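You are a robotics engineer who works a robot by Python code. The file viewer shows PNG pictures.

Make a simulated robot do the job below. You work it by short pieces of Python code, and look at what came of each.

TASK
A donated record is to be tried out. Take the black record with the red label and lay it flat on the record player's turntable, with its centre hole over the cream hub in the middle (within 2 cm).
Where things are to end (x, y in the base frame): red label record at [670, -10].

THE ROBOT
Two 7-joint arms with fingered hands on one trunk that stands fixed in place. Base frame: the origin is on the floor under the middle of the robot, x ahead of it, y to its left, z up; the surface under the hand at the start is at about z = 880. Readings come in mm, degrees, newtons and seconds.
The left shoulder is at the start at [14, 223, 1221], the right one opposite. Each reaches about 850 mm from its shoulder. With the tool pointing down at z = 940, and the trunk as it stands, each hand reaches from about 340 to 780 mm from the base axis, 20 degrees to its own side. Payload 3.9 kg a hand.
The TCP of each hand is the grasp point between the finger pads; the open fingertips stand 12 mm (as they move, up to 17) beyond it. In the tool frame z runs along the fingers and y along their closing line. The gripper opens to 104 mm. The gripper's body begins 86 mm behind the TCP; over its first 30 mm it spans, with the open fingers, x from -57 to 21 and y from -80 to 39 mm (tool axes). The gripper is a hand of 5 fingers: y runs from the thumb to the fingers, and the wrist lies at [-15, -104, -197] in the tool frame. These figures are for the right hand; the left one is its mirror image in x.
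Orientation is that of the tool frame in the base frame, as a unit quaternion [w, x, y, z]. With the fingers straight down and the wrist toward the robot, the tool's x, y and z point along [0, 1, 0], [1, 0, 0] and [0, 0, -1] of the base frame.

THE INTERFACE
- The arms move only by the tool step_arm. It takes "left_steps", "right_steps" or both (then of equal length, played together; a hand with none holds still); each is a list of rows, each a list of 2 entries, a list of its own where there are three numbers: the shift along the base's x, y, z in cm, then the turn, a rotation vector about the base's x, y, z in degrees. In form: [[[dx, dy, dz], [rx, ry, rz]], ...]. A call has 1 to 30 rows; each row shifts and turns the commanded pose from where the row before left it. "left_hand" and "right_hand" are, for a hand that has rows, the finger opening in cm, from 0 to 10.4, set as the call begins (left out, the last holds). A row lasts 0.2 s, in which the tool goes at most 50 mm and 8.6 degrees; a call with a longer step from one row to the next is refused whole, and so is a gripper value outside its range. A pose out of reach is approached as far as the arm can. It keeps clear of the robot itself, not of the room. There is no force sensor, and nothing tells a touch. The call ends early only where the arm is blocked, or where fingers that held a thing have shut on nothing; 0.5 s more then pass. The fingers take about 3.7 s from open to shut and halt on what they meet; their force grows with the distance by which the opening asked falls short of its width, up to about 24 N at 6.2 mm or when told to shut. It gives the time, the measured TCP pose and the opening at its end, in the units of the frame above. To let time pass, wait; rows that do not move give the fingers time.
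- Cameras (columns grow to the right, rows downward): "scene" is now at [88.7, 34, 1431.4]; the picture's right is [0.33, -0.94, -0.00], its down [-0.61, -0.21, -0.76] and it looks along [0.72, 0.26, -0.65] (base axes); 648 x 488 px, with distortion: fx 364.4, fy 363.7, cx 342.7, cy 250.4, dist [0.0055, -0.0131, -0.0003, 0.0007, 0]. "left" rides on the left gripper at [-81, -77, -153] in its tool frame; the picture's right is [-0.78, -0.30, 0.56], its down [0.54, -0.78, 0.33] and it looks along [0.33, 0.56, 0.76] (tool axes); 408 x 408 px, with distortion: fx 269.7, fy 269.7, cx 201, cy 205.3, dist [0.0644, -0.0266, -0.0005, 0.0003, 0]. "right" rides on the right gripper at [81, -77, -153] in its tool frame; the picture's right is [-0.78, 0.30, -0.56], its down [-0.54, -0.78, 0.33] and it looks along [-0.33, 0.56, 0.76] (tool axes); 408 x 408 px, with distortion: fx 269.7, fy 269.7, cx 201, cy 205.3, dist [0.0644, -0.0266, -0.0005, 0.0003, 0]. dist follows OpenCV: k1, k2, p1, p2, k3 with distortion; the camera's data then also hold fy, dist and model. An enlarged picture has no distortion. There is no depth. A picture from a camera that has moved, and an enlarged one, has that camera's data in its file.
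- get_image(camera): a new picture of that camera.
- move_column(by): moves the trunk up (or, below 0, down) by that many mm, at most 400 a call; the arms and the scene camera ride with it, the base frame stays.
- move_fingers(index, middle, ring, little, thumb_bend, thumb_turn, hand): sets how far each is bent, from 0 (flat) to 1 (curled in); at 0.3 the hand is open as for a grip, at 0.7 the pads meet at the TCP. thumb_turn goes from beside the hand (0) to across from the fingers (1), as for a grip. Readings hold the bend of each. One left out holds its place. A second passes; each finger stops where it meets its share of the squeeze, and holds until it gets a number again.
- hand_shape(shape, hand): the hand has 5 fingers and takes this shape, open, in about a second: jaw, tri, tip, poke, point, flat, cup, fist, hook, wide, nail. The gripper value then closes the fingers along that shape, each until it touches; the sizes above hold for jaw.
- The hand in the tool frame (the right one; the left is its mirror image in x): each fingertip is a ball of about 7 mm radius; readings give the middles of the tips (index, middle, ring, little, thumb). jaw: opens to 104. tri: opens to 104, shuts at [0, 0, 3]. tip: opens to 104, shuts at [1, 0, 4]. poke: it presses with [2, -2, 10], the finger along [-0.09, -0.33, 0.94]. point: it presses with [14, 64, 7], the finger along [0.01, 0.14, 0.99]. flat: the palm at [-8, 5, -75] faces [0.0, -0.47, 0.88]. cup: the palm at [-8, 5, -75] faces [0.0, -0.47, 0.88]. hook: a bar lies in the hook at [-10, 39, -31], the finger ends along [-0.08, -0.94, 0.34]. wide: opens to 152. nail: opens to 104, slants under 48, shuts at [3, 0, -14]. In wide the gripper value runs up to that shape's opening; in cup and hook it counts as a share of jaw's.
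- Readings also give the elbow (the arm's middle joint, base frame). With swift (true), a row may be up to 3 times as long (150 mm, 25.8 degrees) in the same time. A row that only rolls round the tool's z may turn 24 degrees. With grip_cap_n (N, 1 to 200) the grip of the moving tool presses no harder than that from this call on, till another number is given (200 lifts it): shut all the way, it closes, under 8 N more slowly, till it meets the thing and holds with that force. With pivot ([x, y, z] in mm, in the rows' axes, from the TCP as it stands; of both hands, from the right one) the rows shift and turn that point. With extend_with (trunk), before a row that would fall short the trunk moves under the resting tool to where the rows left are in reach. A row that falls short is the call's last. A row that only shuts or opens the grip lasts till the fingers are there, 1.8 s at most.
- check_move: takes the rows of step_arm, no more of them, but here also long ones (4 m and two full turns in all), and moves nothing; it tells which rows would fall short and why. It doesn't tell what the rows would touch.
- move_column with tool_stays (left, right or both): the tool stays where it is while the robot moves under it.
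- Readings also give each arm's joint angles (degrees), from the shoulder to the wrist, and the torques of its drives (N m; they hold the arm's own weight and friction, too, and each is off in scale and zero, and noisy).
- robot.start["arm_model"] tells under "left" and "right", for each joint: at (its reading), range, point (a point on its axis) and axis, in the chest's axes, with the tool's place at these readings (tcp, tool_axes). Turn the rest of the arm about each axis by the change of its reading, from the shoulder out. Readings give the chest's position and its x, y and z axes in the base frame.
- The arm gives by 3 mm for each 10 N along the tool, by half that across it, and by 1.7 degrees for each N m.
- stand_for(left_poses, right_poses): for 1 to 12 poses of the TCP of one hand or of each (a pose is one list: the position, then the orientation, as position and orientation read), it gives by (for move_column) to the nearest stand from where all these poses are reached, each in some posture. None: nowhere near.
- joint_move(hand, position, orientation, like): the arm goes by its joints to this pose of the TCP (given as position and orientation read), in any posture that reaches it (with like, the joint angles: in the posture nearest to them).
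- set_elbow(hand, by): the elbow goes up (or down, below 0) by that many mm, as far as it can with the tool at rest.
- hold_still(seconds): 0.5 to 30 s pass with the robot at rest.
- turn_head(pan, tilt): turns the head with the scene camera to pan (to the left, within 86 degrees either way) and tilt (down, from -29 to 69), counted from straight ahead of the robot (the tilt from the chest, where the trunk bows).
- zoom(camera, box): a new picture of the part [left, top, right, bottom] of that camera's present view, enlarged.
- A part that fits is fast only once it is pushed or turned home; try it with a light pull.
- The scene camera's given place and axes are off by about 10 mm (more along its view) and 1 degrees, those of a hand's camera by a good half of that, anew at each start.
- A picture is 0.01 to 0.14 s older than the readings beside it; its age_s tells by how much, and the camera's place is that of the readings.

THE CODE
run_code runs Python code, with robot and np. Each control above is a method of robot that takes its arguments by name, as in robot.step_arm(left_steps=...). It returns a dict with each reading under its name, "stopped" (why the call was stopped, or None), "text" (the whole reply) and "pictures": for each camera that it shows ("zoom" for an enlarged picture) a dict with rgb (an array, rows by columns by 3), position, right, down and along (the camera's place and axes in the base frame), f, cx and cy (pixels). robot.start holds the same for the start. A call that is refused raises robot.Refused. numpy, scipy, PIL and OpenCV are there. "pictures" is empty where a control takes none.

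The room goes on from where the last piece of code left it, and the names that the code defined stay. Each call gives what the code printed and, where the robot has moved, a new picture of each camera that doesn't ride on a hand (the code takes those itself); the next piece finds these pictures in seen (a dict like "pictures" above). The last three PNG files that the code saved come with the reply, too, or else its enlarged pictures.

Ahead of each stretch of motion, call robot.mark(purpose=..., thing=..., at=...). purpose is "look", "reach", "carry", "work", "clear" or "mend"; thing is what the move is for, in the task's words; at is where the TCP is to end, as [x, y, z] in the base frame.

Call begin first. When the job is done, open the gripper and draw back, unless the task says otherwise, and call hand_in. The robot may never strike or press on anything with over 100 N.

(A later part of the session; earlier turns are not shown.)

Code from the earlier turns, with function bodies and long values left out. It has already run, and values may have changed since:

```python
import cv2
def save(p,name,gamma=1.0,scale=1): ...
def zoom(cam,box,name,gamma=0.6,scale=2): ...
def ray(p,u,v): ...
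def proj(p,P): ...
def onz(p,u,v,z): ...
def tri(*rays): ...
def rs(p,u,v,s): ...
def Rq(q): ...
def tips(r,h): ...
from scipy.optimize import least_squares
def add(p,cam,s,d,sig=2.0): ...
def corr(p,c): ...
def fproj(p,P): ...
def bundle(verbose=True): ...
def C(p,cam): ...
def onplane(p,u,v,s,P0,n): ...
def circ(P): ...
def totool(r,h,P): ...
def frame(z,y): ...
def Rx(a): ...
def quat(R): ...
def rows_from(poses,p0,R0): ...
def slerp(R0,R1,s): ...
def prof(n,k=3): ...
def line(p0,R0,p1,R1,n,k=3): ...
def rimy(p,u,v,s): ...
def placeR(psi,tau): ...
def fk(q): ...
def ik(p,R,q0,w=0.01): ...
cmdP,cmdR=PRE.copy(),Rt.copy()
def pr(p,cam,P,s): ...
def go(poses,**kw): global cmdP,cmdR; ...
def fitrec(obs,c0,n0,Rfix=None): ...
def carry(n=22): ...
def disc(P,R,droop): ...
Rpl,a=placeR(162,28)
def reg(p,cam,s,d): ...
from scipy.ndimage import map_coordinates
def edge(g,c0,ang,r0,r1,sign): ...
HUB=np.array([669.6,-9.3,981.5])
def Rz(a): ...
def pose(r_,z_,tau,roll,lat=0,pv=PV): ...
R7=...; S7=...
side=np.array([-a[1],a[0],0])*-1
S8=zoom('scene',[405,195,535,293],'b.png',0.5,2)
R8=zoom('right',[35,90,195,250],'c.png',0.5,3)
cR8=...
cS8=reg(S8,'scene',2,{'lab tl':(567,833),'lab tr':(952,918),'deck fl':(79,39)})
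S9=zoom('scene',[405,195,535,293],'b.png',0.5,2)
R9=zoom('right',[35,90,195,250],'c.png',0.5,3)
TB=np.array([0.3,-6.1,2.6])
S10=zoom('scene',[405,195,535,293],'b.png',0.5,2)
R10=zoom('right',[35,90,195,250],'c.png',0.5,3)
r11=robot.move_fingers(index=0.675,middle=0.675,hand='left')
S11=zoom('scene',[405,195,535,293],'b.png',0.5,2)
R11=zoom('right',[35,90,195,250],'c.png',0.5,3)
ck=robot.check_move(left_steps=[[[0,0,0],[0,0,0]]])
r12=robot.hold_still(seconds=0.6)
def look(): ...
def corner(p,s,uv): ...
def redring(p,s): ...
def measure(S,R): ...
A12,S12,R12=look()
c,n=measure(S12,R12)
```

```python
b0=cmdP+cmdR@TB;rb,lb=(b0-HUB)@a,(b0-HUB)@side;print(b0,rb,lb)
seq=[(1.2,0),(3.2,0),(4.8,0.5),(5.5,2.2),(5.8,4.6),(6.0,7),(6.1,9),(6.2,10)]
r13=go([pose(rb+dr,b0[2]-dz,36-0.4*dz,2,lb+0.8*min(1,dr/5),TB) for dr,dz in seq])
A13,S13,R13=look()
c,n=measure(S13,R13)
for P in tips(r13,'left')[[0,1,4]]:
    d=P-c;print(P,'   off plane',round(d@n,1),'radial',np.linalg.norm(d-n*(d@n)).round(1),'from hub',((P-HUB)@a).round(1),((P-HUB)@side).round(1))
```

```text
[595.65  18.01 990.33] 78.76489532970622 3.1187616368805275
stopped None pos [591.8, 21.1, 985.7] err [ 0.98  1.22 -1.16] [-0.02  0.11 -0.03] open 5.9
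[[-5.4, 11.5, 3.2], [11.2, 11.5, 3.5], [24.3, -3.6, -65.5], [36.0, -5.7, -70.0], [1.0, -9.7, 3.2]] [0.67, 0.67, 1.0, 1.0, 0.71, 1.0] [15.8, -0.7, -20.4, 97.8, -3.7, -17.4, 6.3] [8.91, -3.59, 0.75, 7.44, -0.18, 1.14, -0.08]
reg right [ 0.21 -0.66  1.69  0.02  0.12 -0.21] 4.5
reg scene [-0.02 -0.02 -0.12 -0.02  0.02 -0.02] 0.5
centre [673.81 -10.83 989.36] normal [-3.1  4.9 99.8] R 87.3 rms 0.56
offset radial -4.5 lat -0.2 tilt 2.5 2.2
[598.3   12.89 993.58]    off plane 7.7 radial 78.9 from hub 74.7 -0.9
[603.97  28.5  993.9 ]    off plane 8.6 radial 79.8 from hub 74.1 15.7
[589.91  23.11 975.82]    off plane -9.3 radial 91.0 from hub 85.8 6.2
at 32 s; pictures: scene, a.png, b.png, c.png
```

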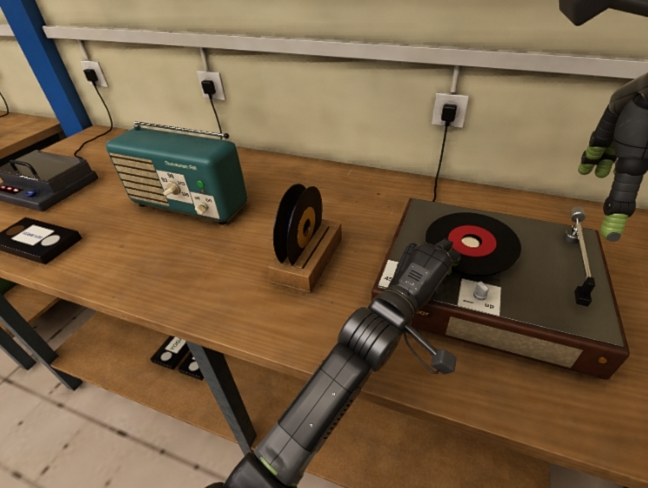

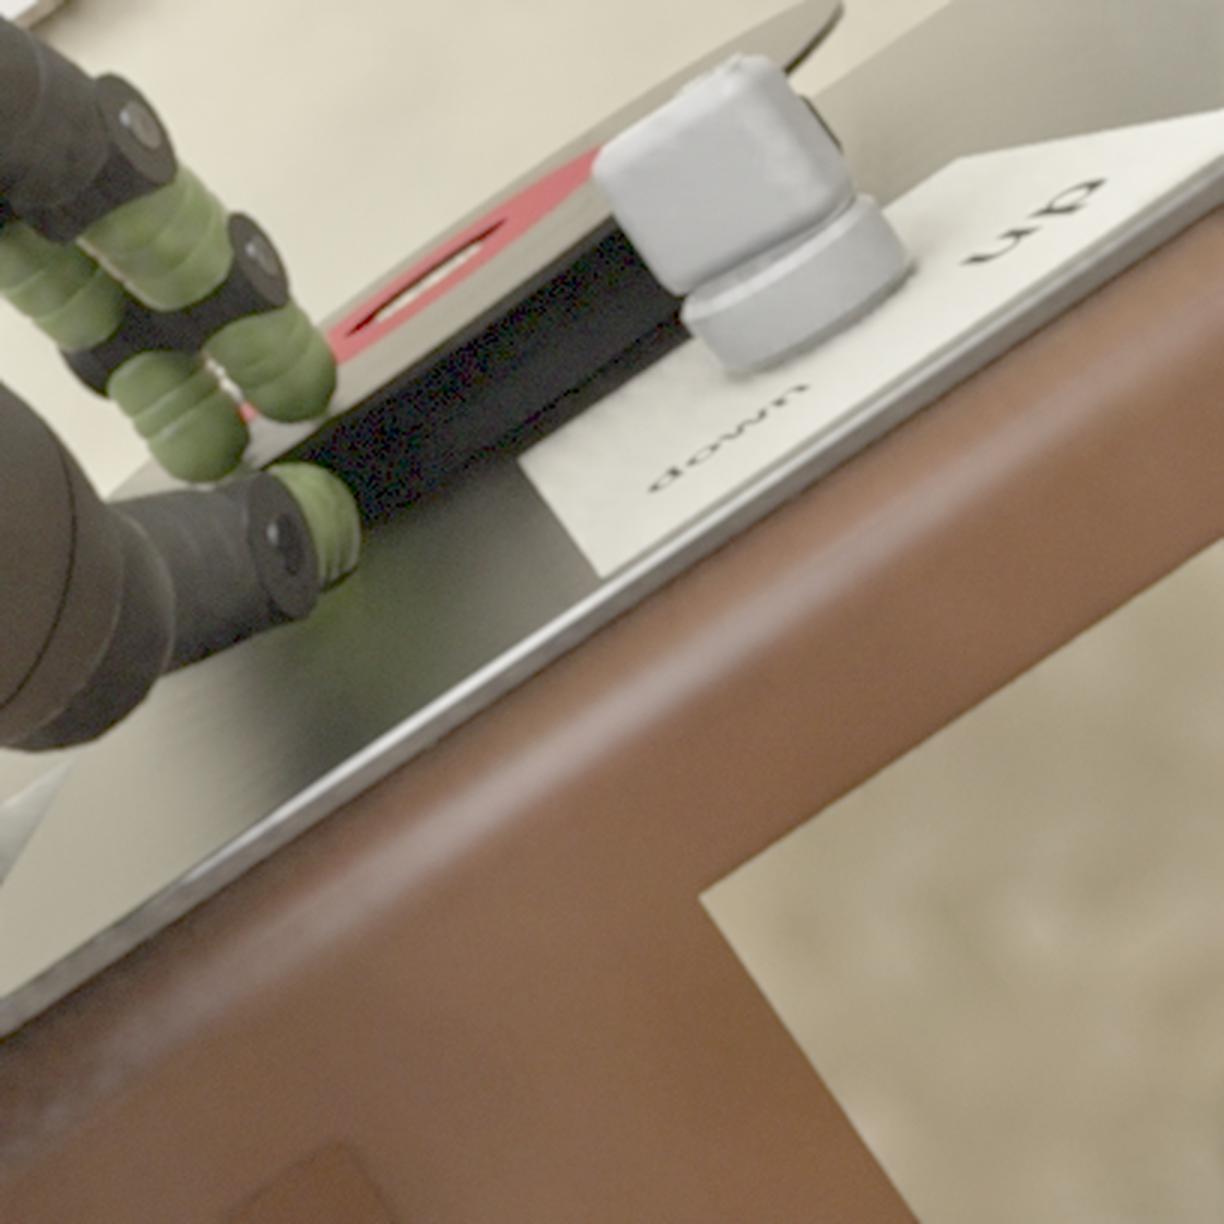

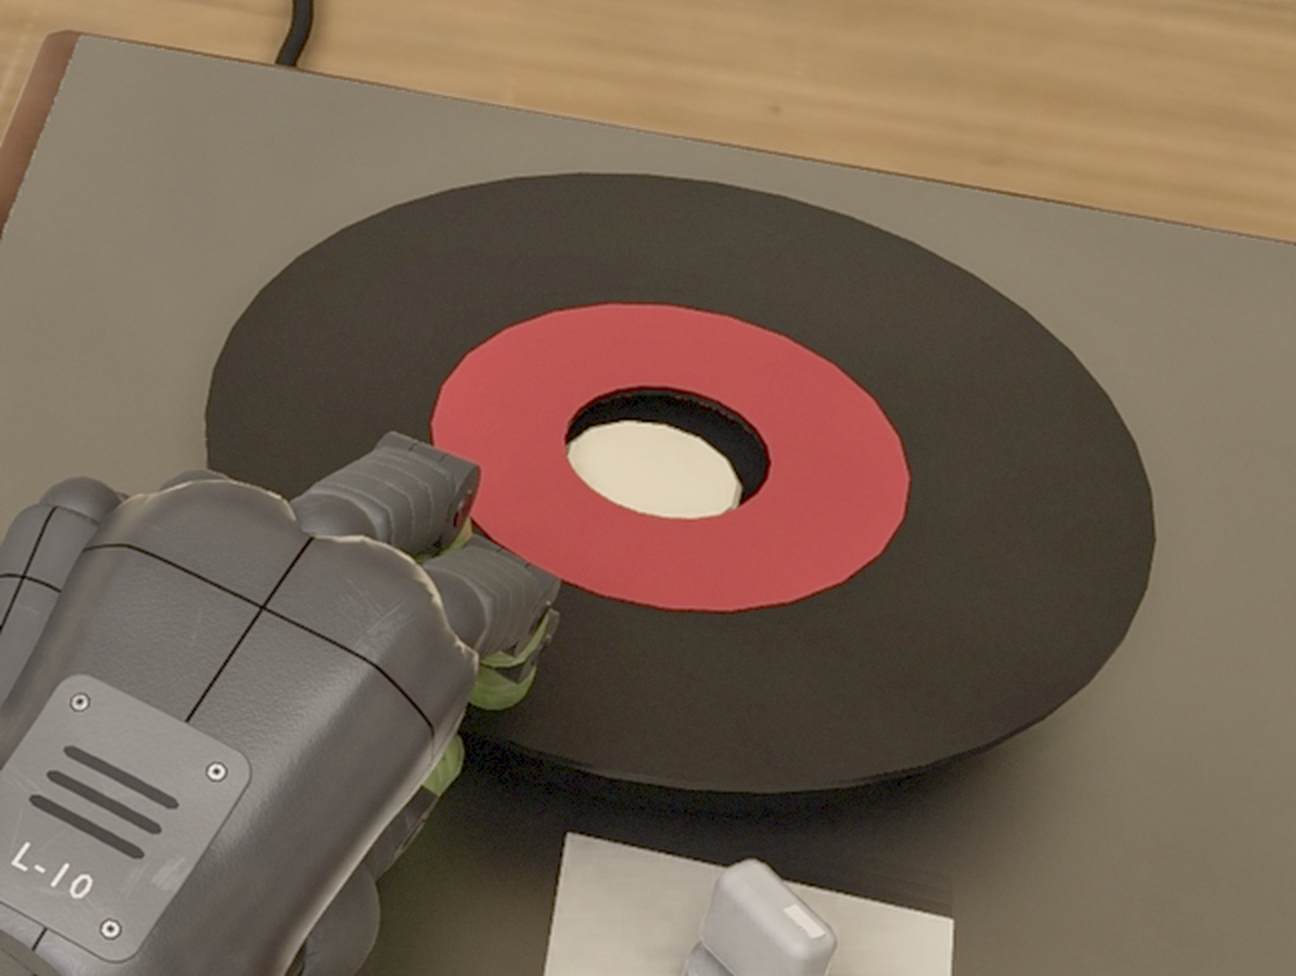

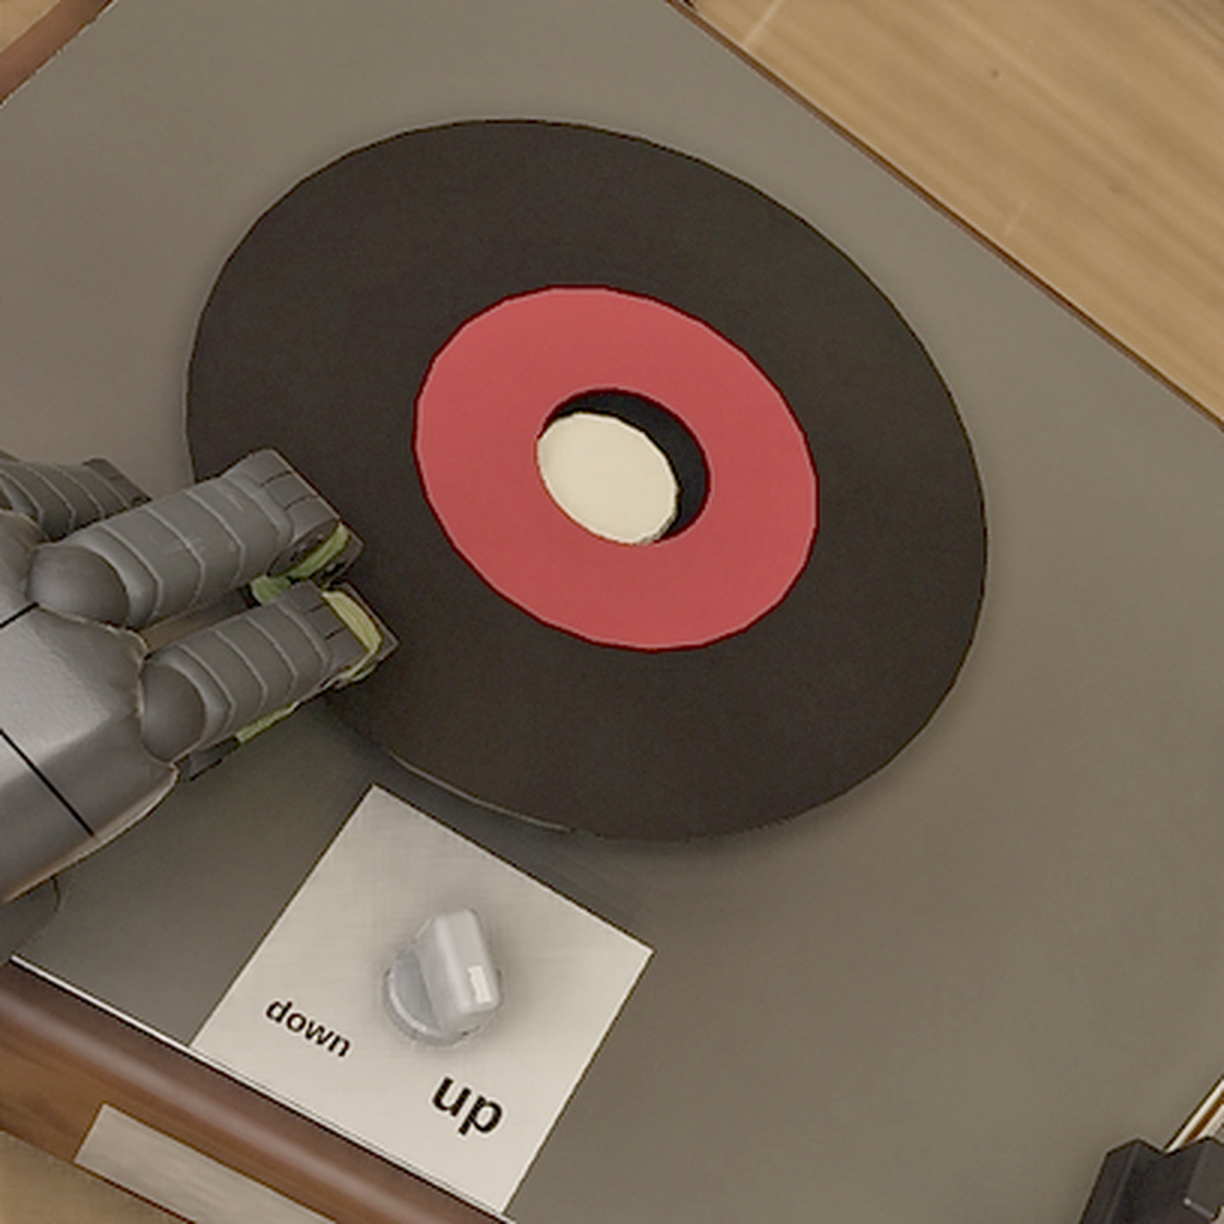

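```python
def align(img,ref,box):
    # picture shift against a reference, from a fixed patch (label and knob)
    x0,y0,x1,y1=box
    A=cv2.cvtColor(ref['rgb'],cv2.COLOR_RGB2GRAY).astype(np.float32);B=cv2.cvtColor(img['rgb'],cv2.COLOR_RGB2GRAY).astype(np.float32)
    W_=np.array([[1,0,x0],[0,1,y0]],np.float32)
    _,W_=cv2.findTransformECC(A[y0:y1,x0:x1].copy(),B,W_,cv2.MOTION_TRANSLATION,(3,100,1e-6),None,3)
    return W_[:,2]-[x0,y0]
def edges(img,cam,sh,c,n,rad,off,angs,ch,w=4):
    u=a-n*(a@n);u/=np.linalg.norm(u);v=np.cross(n,u);out=[]
    f=img['rgb'].astype(float);g=cv2.GaussianBlur(f[...,0] if ch=='r' else f.mean(2),(0,0),0.8)
    for t in np.radians(angs):
        P=lambda t:c+off*n+rad*(np.cos(t)*u+np.sin(t)*v)
        p0=fproj(cam,P(t))+sh;tg=fproj(cam,P(t+.01))+sh-p0;tg/=np.linalg.norm(tg);nr=np.array([-tg[1],tg[0]])
        ts=np.arange(-w,w+.01,.1);val=0
        for k in(-2,-1,0,1,2):
            Q=p0+np.outer(ts,nr)+k*tg;val=val+map_coordinates(g,[Q[:,1],Q[:,0]],order=3,prefilter=False)
        d=np.abs(np.gradient(val));i=d.argmax()
        if 3<i<len(ts)-4: out.append(p0+ts[i]*nr-sh)
    return np.array(out)
def fine(S,R,c,n):
    shS=align(S,S8,(270,410,490,482));shR=align(R,R8,(60,280,230,400));c=np.array(c,float);n=np.array(n,float);n/=np.linalg.norm(n)
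    for it in range(2):
        ob=[]
        for img,cam,sh in((S,cS8,shS),(R,cR8,shR)):
            ob.append((cam,edges(img,cam,sh,c,n,87.1,1.5,np.arange(105,270,4),'g'),87.1))
            ob.append((cam,edges(img,cam,sh,c,n,44.6,1.5,np.arange(30,220,5),'r'),44.6))
        def f(x):
            nn=np.array([x[3],x[4],1]);nn/=np.linalg.norm(nn);c1=x[:3]+1.5*nn
            return np.array([np.linalg.norm(onplane(cam,u,v,1,c1,nn)-c1)-rad for cam,pts,rad in ob for u,v in pts])
        s=least_squares(f,np.r_[c,n[:2]/n[2]],loss='soft_l1',f_scale=0.3);c=s.x[:3];n=np.r_[s.x[3:],1];n/=np.linalg.norm(n)
    dn=n[:2]/np.linalg.norm(n[:2])
    und=lambda xy:c[2]-1.5-(np.array(xy)-c[:2])@n[:2]/n[2]
    print(c,'off %.1f %.1f tilt %.2f %.2f'%((c-HUB)@a,(c-HUB)@side,np.degrees(n@a),np.degrees(n@side)),'lowest over platter edge %.2f over hub edge %.2f'%(und(HUB[:2]+75*dn),und(HUB[:2]+17.2*dn)),'mad',np.median(np.abs(s.fun)).round(2));return c,n
fine(S7,R7,[666,-9.6,993.4],[.113,-.074,.99])
fine(S8,R8,[670,-8.9,990.5],[.099,-.045,.99])
fine(S9,R9,[675.3,-11.9,990.2],[.103,-.045,.99])
fine(S10,R10,[675.3,-11.9,990],[.09,-.045,.99])
fine(S11,R11,[675.3,-11.9,990],[.09,-.045,.99])
fine(S12,R12,[674.6,-11.8,989.8],[.085,-.045,.99])
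fine(S13,R13,[673,-11.3,990.5],[-.045,.04,.99])
```

```text
[665.27  -8.61 993.94] off 4.3 -0.7 tilt -7.03 -1.27 lowest over platter edge 982.48 over hub edge 989.75 mad 0.26
[669.39  -7.49 991.07] off 0.8 1.7 tilt -5.22 0.96 lowest over platter edge 982.55 over hub edge 987.93 mad 0.21
[674.46 -10.84 991.05] off -5.1 0.0 tilt -5.79 0.52 lowest over platter edge 982.43 over hub edge 988.32 mad 0.23
[674.22 -10.92 990.83] off -4.9 -0.1 tilt -5.44 -0.57 lowest over platter edge 982.62 over hub edge 988.15 mad 0.25
[674.54 -11.04 990.62] off -5.2 -0.1 tilt -5.41 -0.63 lowest over platter edge 982.45 over hub edge 987.97 mad 0.25
[673.89 -10.92 990.35] off -4.6 -0.2 tilt -5.11 -0.56 lowest over platter edge 982.51 over hub edge 987.71 mad 0.24
[672.05 -10.25 991.32] off -2.6 -0.1 tilt 4.09 1.38 lowest over platter edge 983.96 over hub edge 988.33 mad 0.23
at 32 s; pictures: none, as the robot has not moved
```

```python
r14=robot.move_fingers(index=0.705,middle=0.705,thumb_bend=0.735,hand='left')
print(r14['stopped'],r14['left_position'],np.array(r14['left_position'])-cmdP,r14['left_fingertips'],r14['left_bend'],r14['left_joint torques'])
def state(r):
    A,S,R=look()
    c,n=measure(S,R);c,n=fine(S,R,c+[-1.6,0.5,1.9],n)
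    for P in tips(r,'left')[[0,1,4]]:
        d=P-c;print(P,'   off plane',round(d@n,1),'radial',np.linalg.norm(d-n*(d@n)).round(1),'from hub',((P-HUB)@a).round(1),((P-HUB)@side).round(1))
    return A,S,R,c,n
A14,S14,R14,c,n=state(r14)
```

```text
None [591.9, 21.3, 985.8] [ 1.08  1.42 -1.06] [[-5.5, 7.3, 4.5], [10.3, 6.1, 3.1], [24.3, -3.6, -65.5], [36.0, -5.7, -70.0], [-0.4, -2.9, 2.0]] [0.69, 0.71, 1.0, 1.0, 0.72, 1.0] [8.64, -2.69, 0.64, 6.31, -0.17, 1.08, -0.05]
reg right [ 0.16 -0.67  1.87  0.    0.11 -0.18] 4.1
reg scene [-0.01 -0.03 -0.07 -0.03  0.02 -0.03] 0.5
centre [679.63 -12.22 990.67] normal [-6.5  6.  99.6] R 87.3 rms 0.54
offset radial -10.4 lat 0.3 tilt 4.6 2.1
[677.94 -11.57 992.53] off -8.6 0.4 tilt 6.27 1.50 lowest over platter edge 981.60 over hub edge 988.14 mad 0.24
[597.33  13.49 989.43]    off plane 6.1 radial 84.2 from hub 75.8 -0.7
[600.78  29.01 989.61]    off plane 6.9 radial 87.0 from hub 77.3 15.2
[591.95  20.97 982.27]    off plane -0.0 radial 92.5 from hub 83.2 4.8
at 33 s; pictures: scene, a.png, b.png, c.png
```

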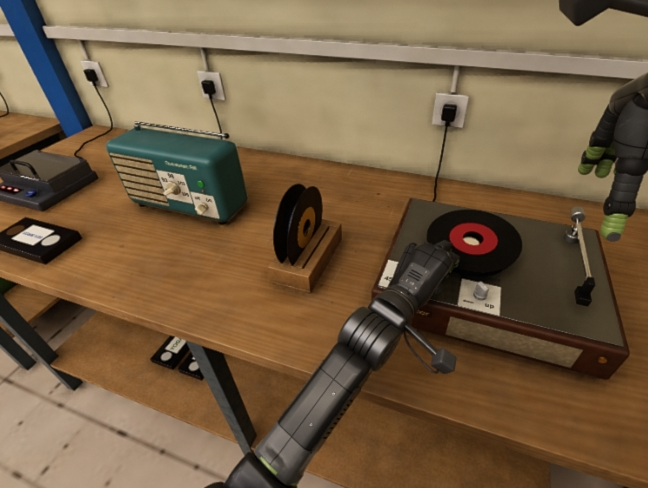

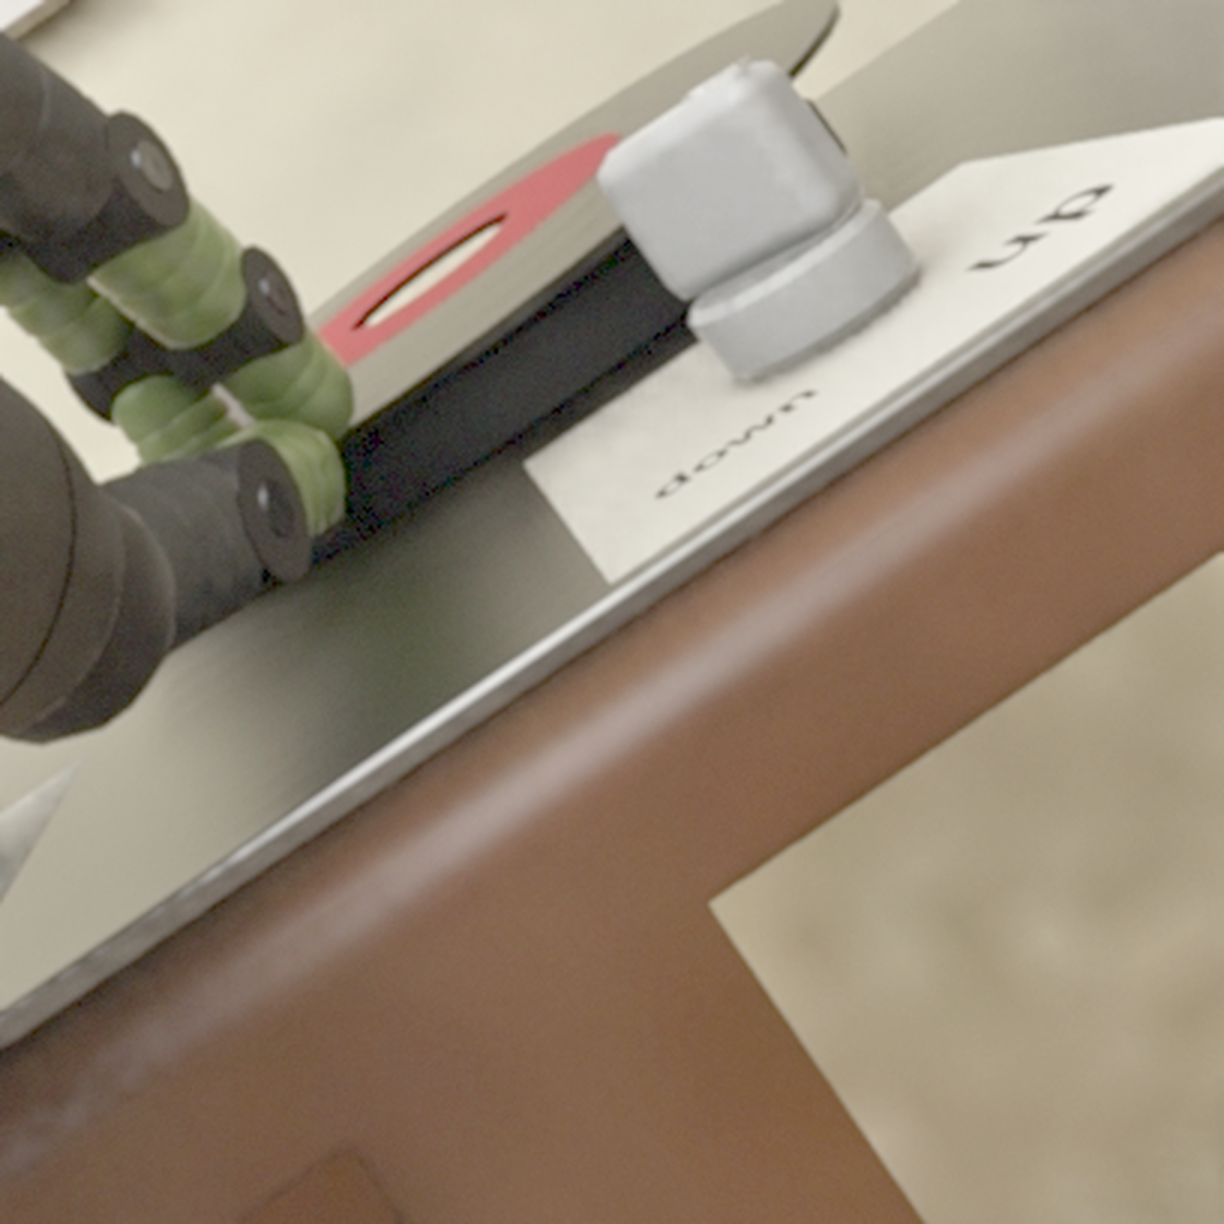

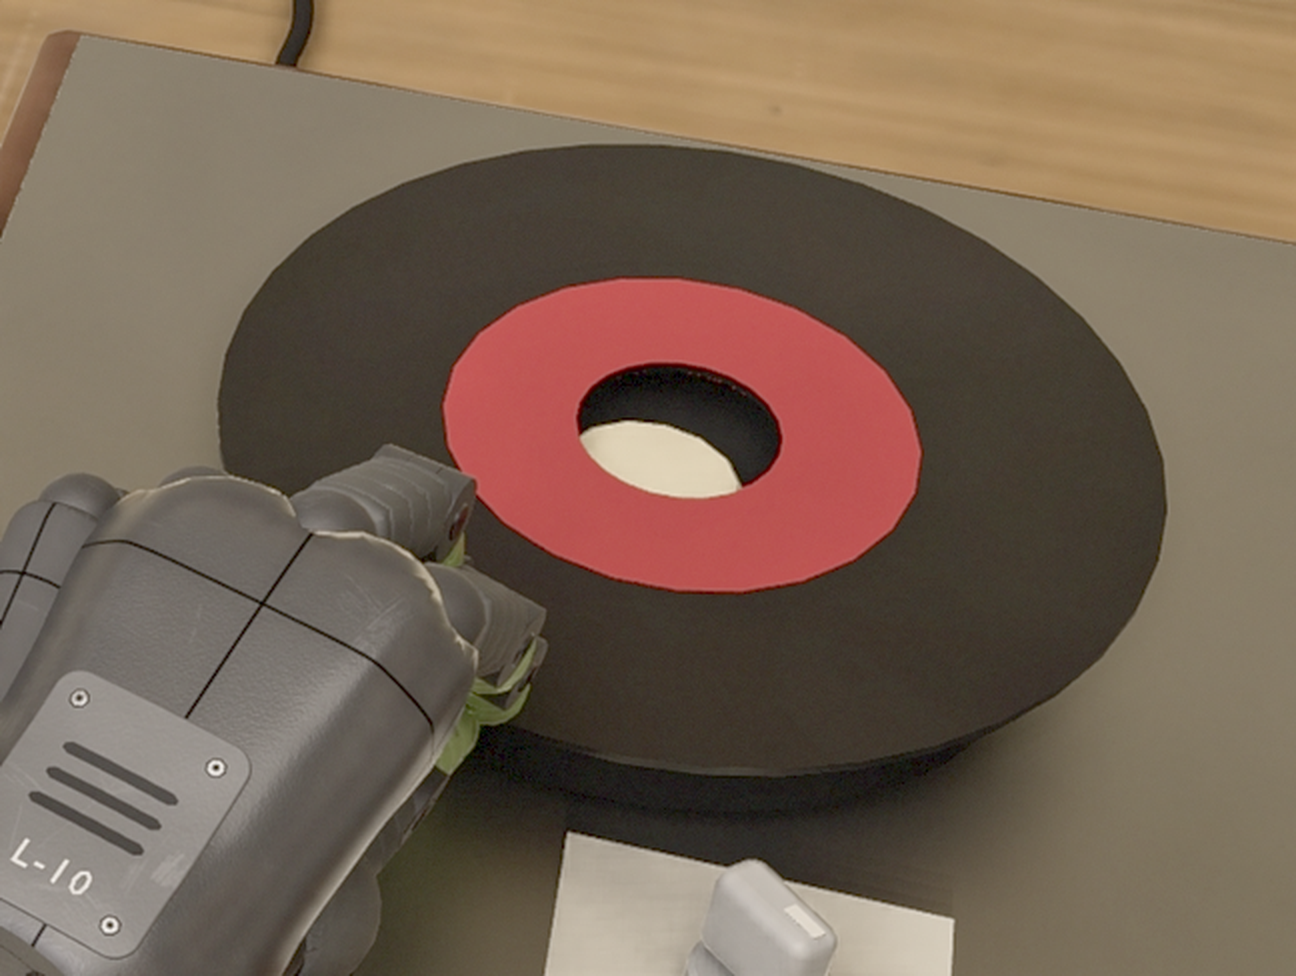

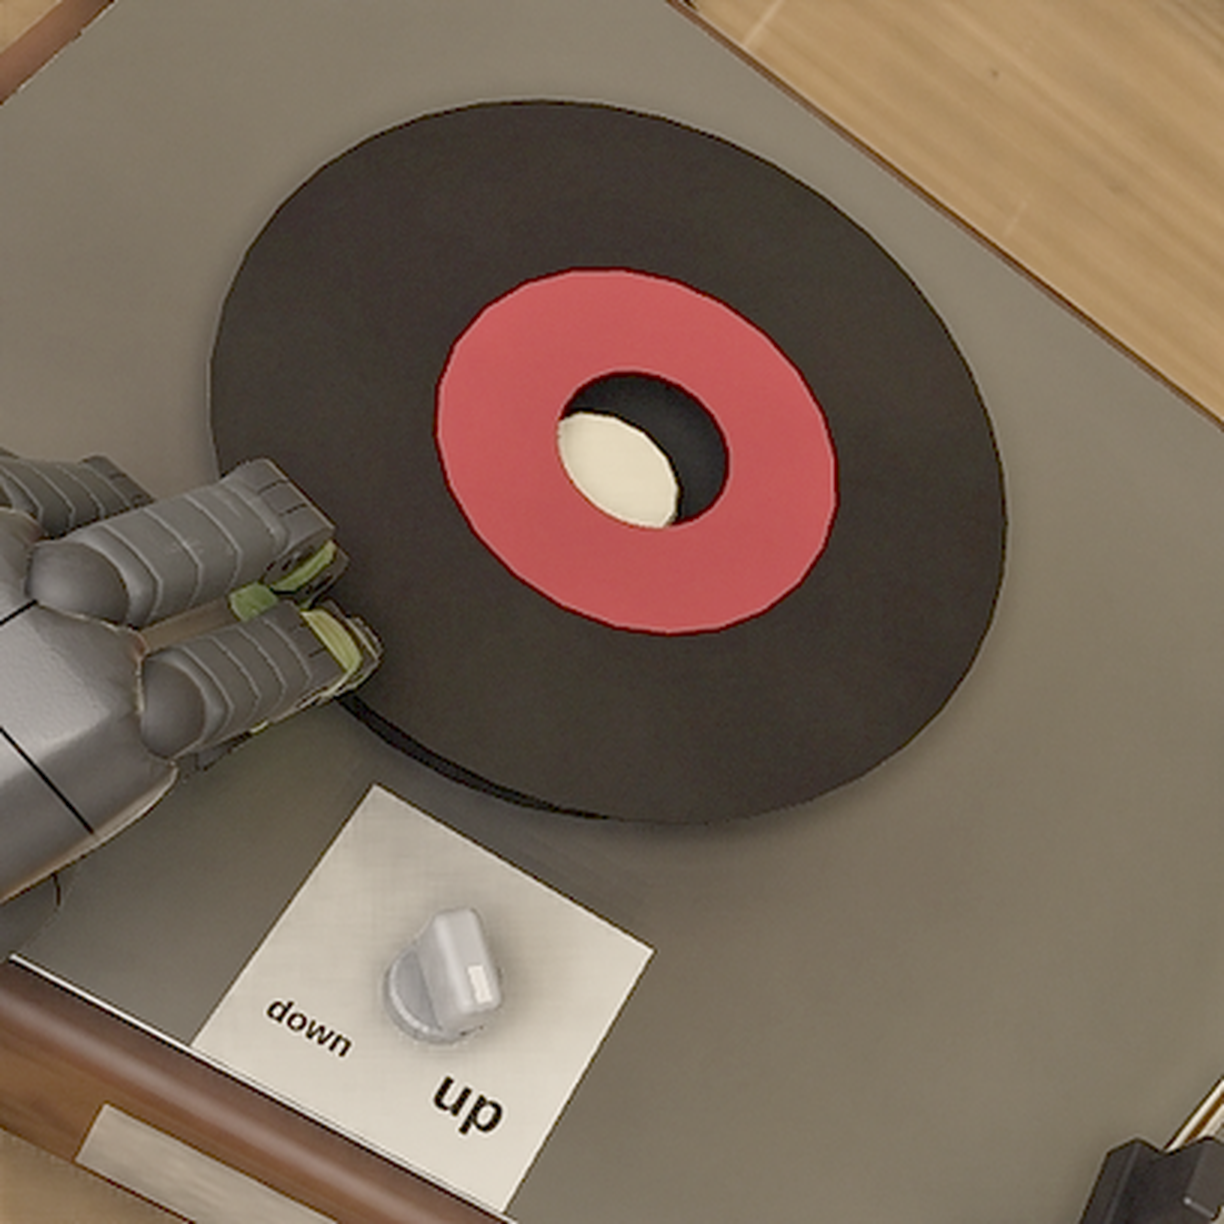

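```python
robot.mark(purpose='mend',thing='black record with the red label',at=[600,14,1040])
b0=cmdP+cmdR@TB;rb,lb=(b0-HUB)@a,(b0-HUB)@side;print(b0,rb,lb)
seq=[(1.8,1,32),(3,3,32),(3.5,6,32),(4,10,32),(4.5,15,33),(4.5,23,36),(3,33,40),(0,44,45),(-4,53,49),(-7,58,51)]
r15=go([pose(rb+dr,b0[2]+dz,t,2,lb,TB) for dr,dz,t in seq])
A15,S15,R15=look()
try: c,n=fine(S15,R15,[678,-11.6,990],[.07,-.03,.99])
except Exception as e: print(e)
```

```text
[590.    20.68 980.33] 84.9648953297062 3.9187616368805362
stopped None pos [600.1, 16.8, 1043.4] err [ 0.65 -0.28 -0.78] [0.32 0.01 0.25] open 0.0
[[-5.5, 7.3, 4.5], [11.3, 7.6, 4.5], [24.3, -3.6, -65.5], [36.0, -5.7, -70.0], [0.0, -4.3, 0.9]] [0.7, 0.7, 1.0, 1.0, 0.72, 1.0] [33.9, 4.8, -27.8, 103.1, 2.5, -55.8, 15.6] [11.63, -2.77, 3.43, 5.97, -0.38, 1.18, -0.09]
[679.86 -11.92 987.6 ] off -10.6 0.7 tilt -4.19 0.52 lowest over platter edge 981.33 over hub edge 985.61 mad 0.23
at 36 s; pictures: scene, a.png, b.png, c.png
```

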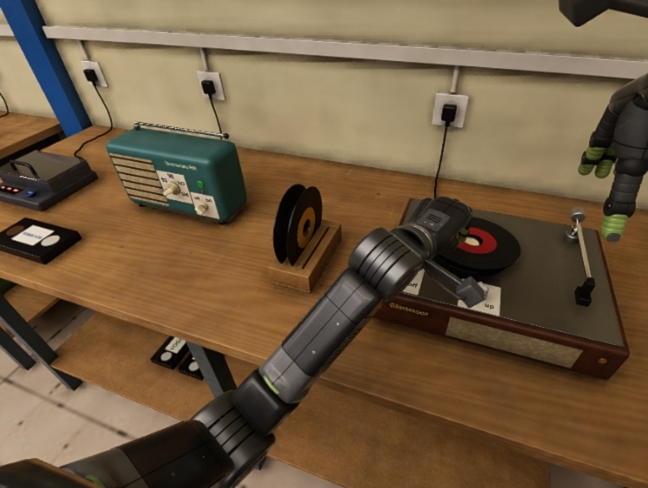

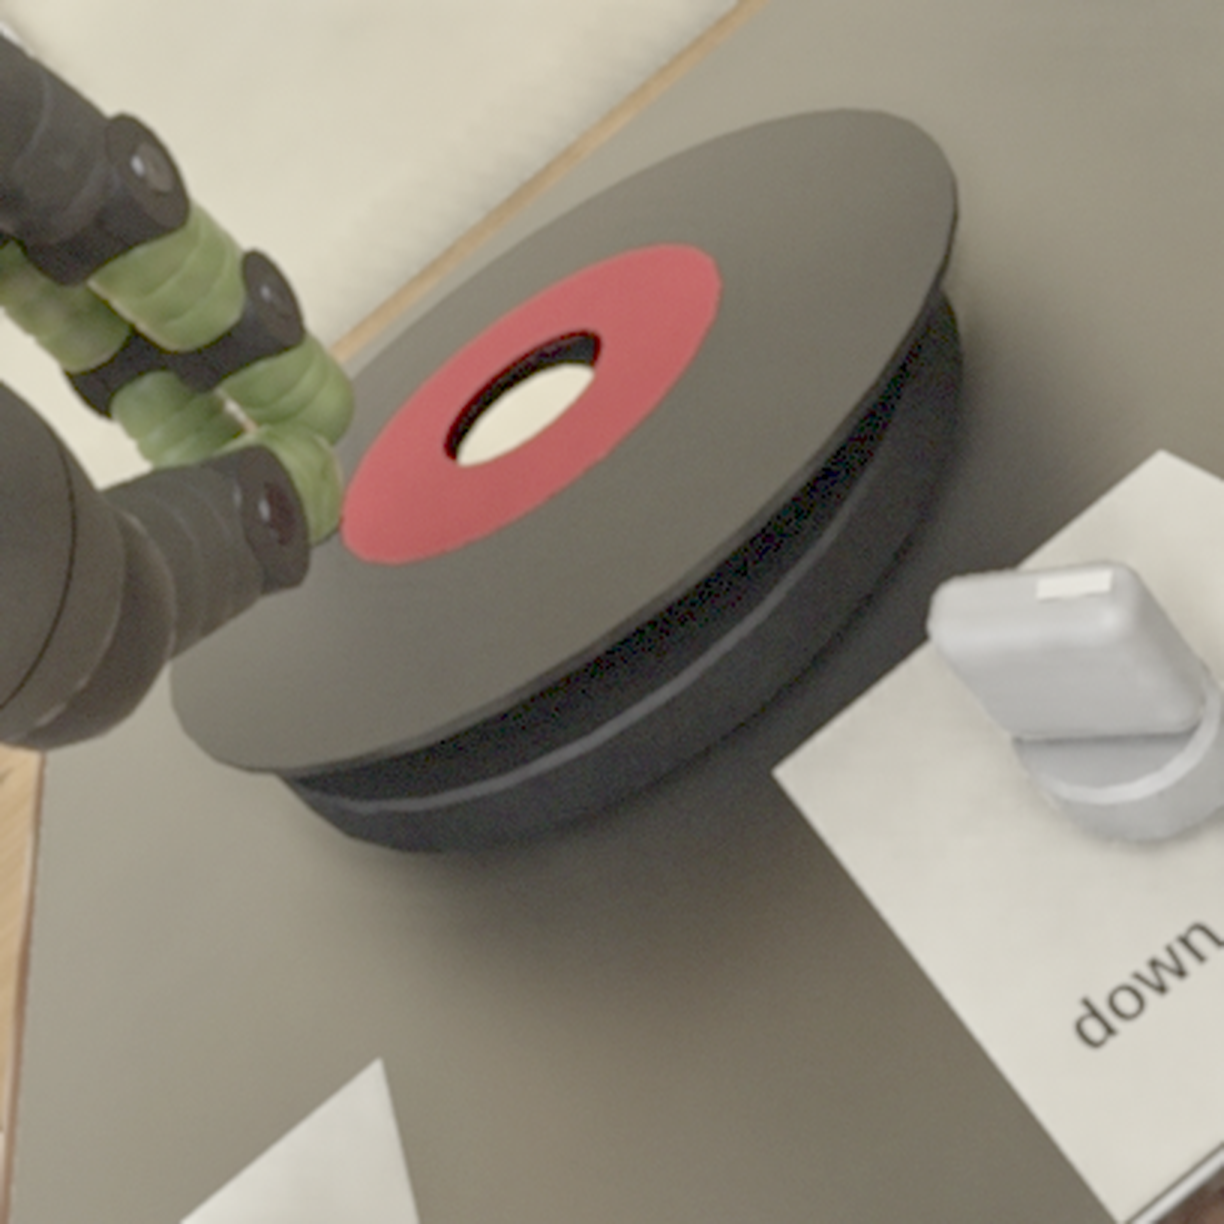

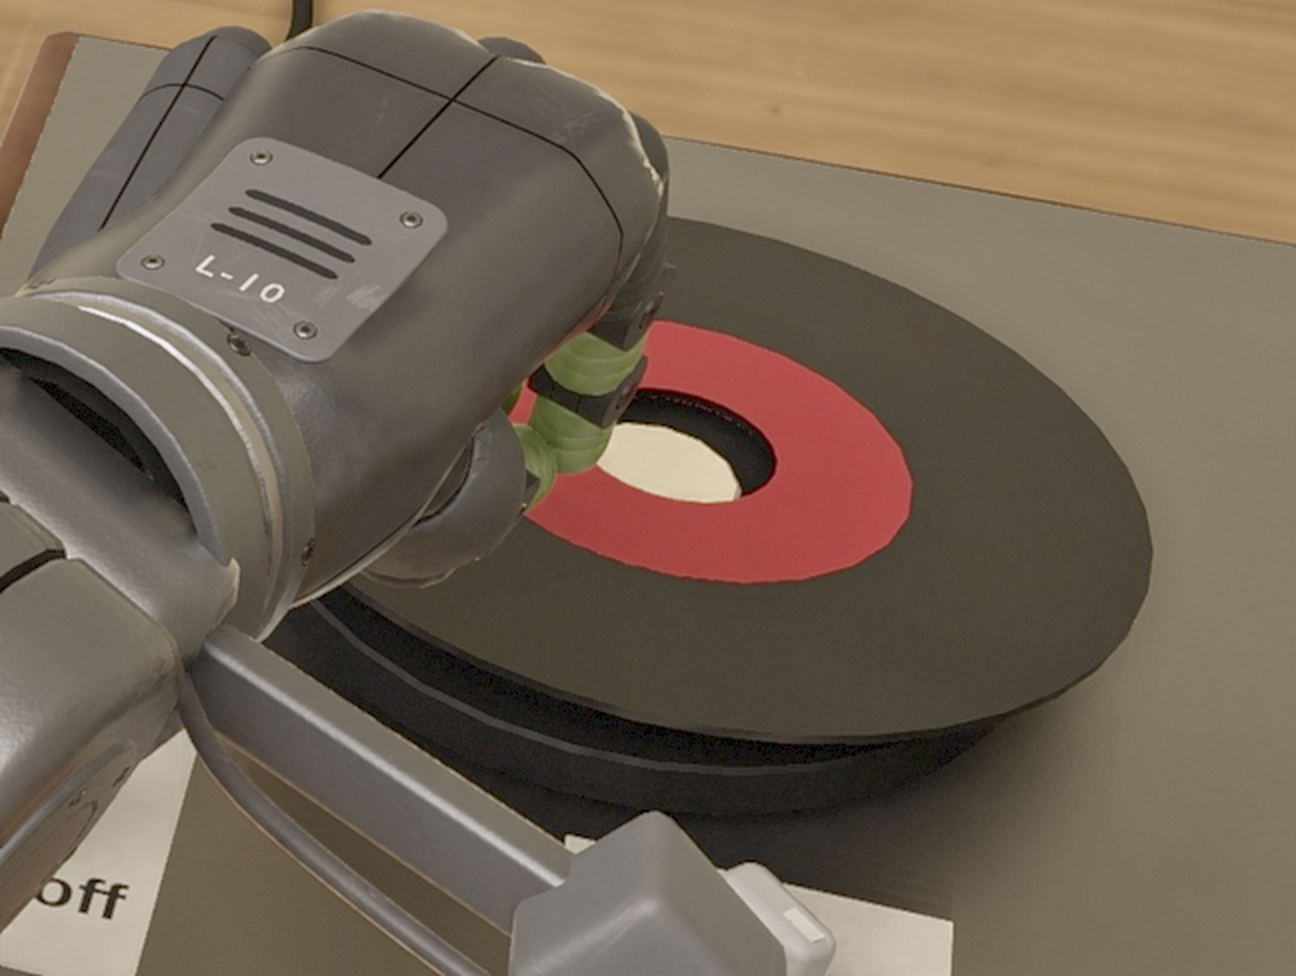

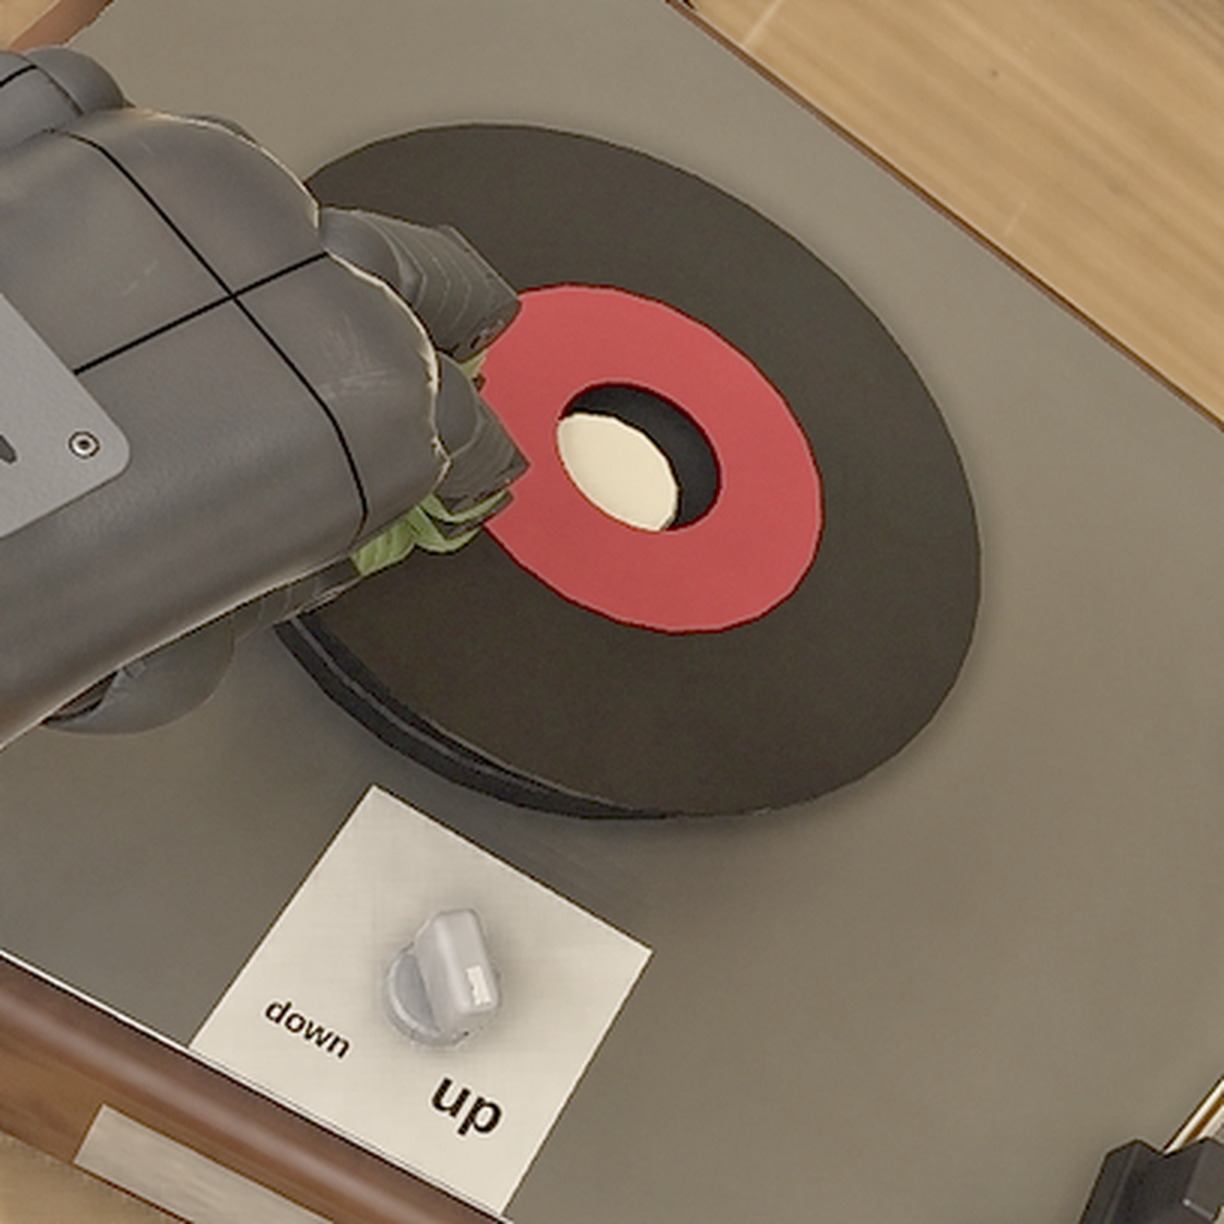

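```python
robot.mark(purpose='mend',thing='black record with the red label',at=[655,-5,998])
r16=robot.hand_shape(shape='poke',hand='left');print(r16['left_fingertips'],r16['left_bend'],r16['stopped'])
IT=np.array([-2.6,0.3,3.4])
b0=cmdP+cmdR@IT;rb,lb=(b0-HUB)@a,(b0-HUB)@side;print(b0,rb,lb)
poses=[]
for s in prof(8,2):
    poses.append(pose(rb+(-4-rb)*(1-(1-s)**1.4),b0[2]+(1006-b0[2])*s**1.6,51+7*s,2-2*s,lb*(1-s)+0.3*s,IT))
ck=robot.check_move(left_steps=rows_from(poses,cmdP,cmdR))['text'];print(ck)
if 'every row is in reach' in ck:
    r17=go(poses);print(tips(r17,'left'))
    A17,S17,R17=look()
```

```text
[[-1.2, 7.7, 5.0], [8.9, -3.6, -45.0], [25.9, -7.7, -48.9], [37.5, -8.3, -57.1], [-10.1, 1.8, -39.7]] [0.67, 0.92, 0.91, 0.93, 1.0, 0.95] None
[ 600.83   13.88 1041.66] 72.56938853646784 0.7971714596291589
every row is in reach
left fingertips at the last pose, as now bent (base frame): [[680.0, -11.0, 1007.0], [649.0, 10.0, 1044.0], [650.0, 27.0, 1046.0], [648.0, 40.0, 1052.0], [651.0, -10.0, 1042.0]]
stopped None pos [671.5, -7.3, 1008.5] err [-0.84 -0.16 -0.22] [-0.14  0.21  0.02] open 0.0
[[-1.8, -0.3, 2.7], [8.8, -4.4, -46.6], [24.5, -6.8, -55.1], [36.2, -8.7, -61.6], [-5.7, -2.8, -40.3]] [0.71, 0.93, 0.95, 0.96, 1.0, 1.0] [50.0, 6.8, -40.7, 78.9, 7.4, -49.6, 29.3] [14.66, -1.22, 4.65, 5.56, -0.57, 1.09, -0.09]
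[[ 672.05   -9.38 1006.05]
 [ 647.32    9.94 1045.73]
 [ 645.97   26.9  1051.63]
 [ 644.79   39.61 1056.11]
 [ 647.29   -5.31 1041.28]]
at 39 s; pictures: scene, a.png, b.png, c.png
```

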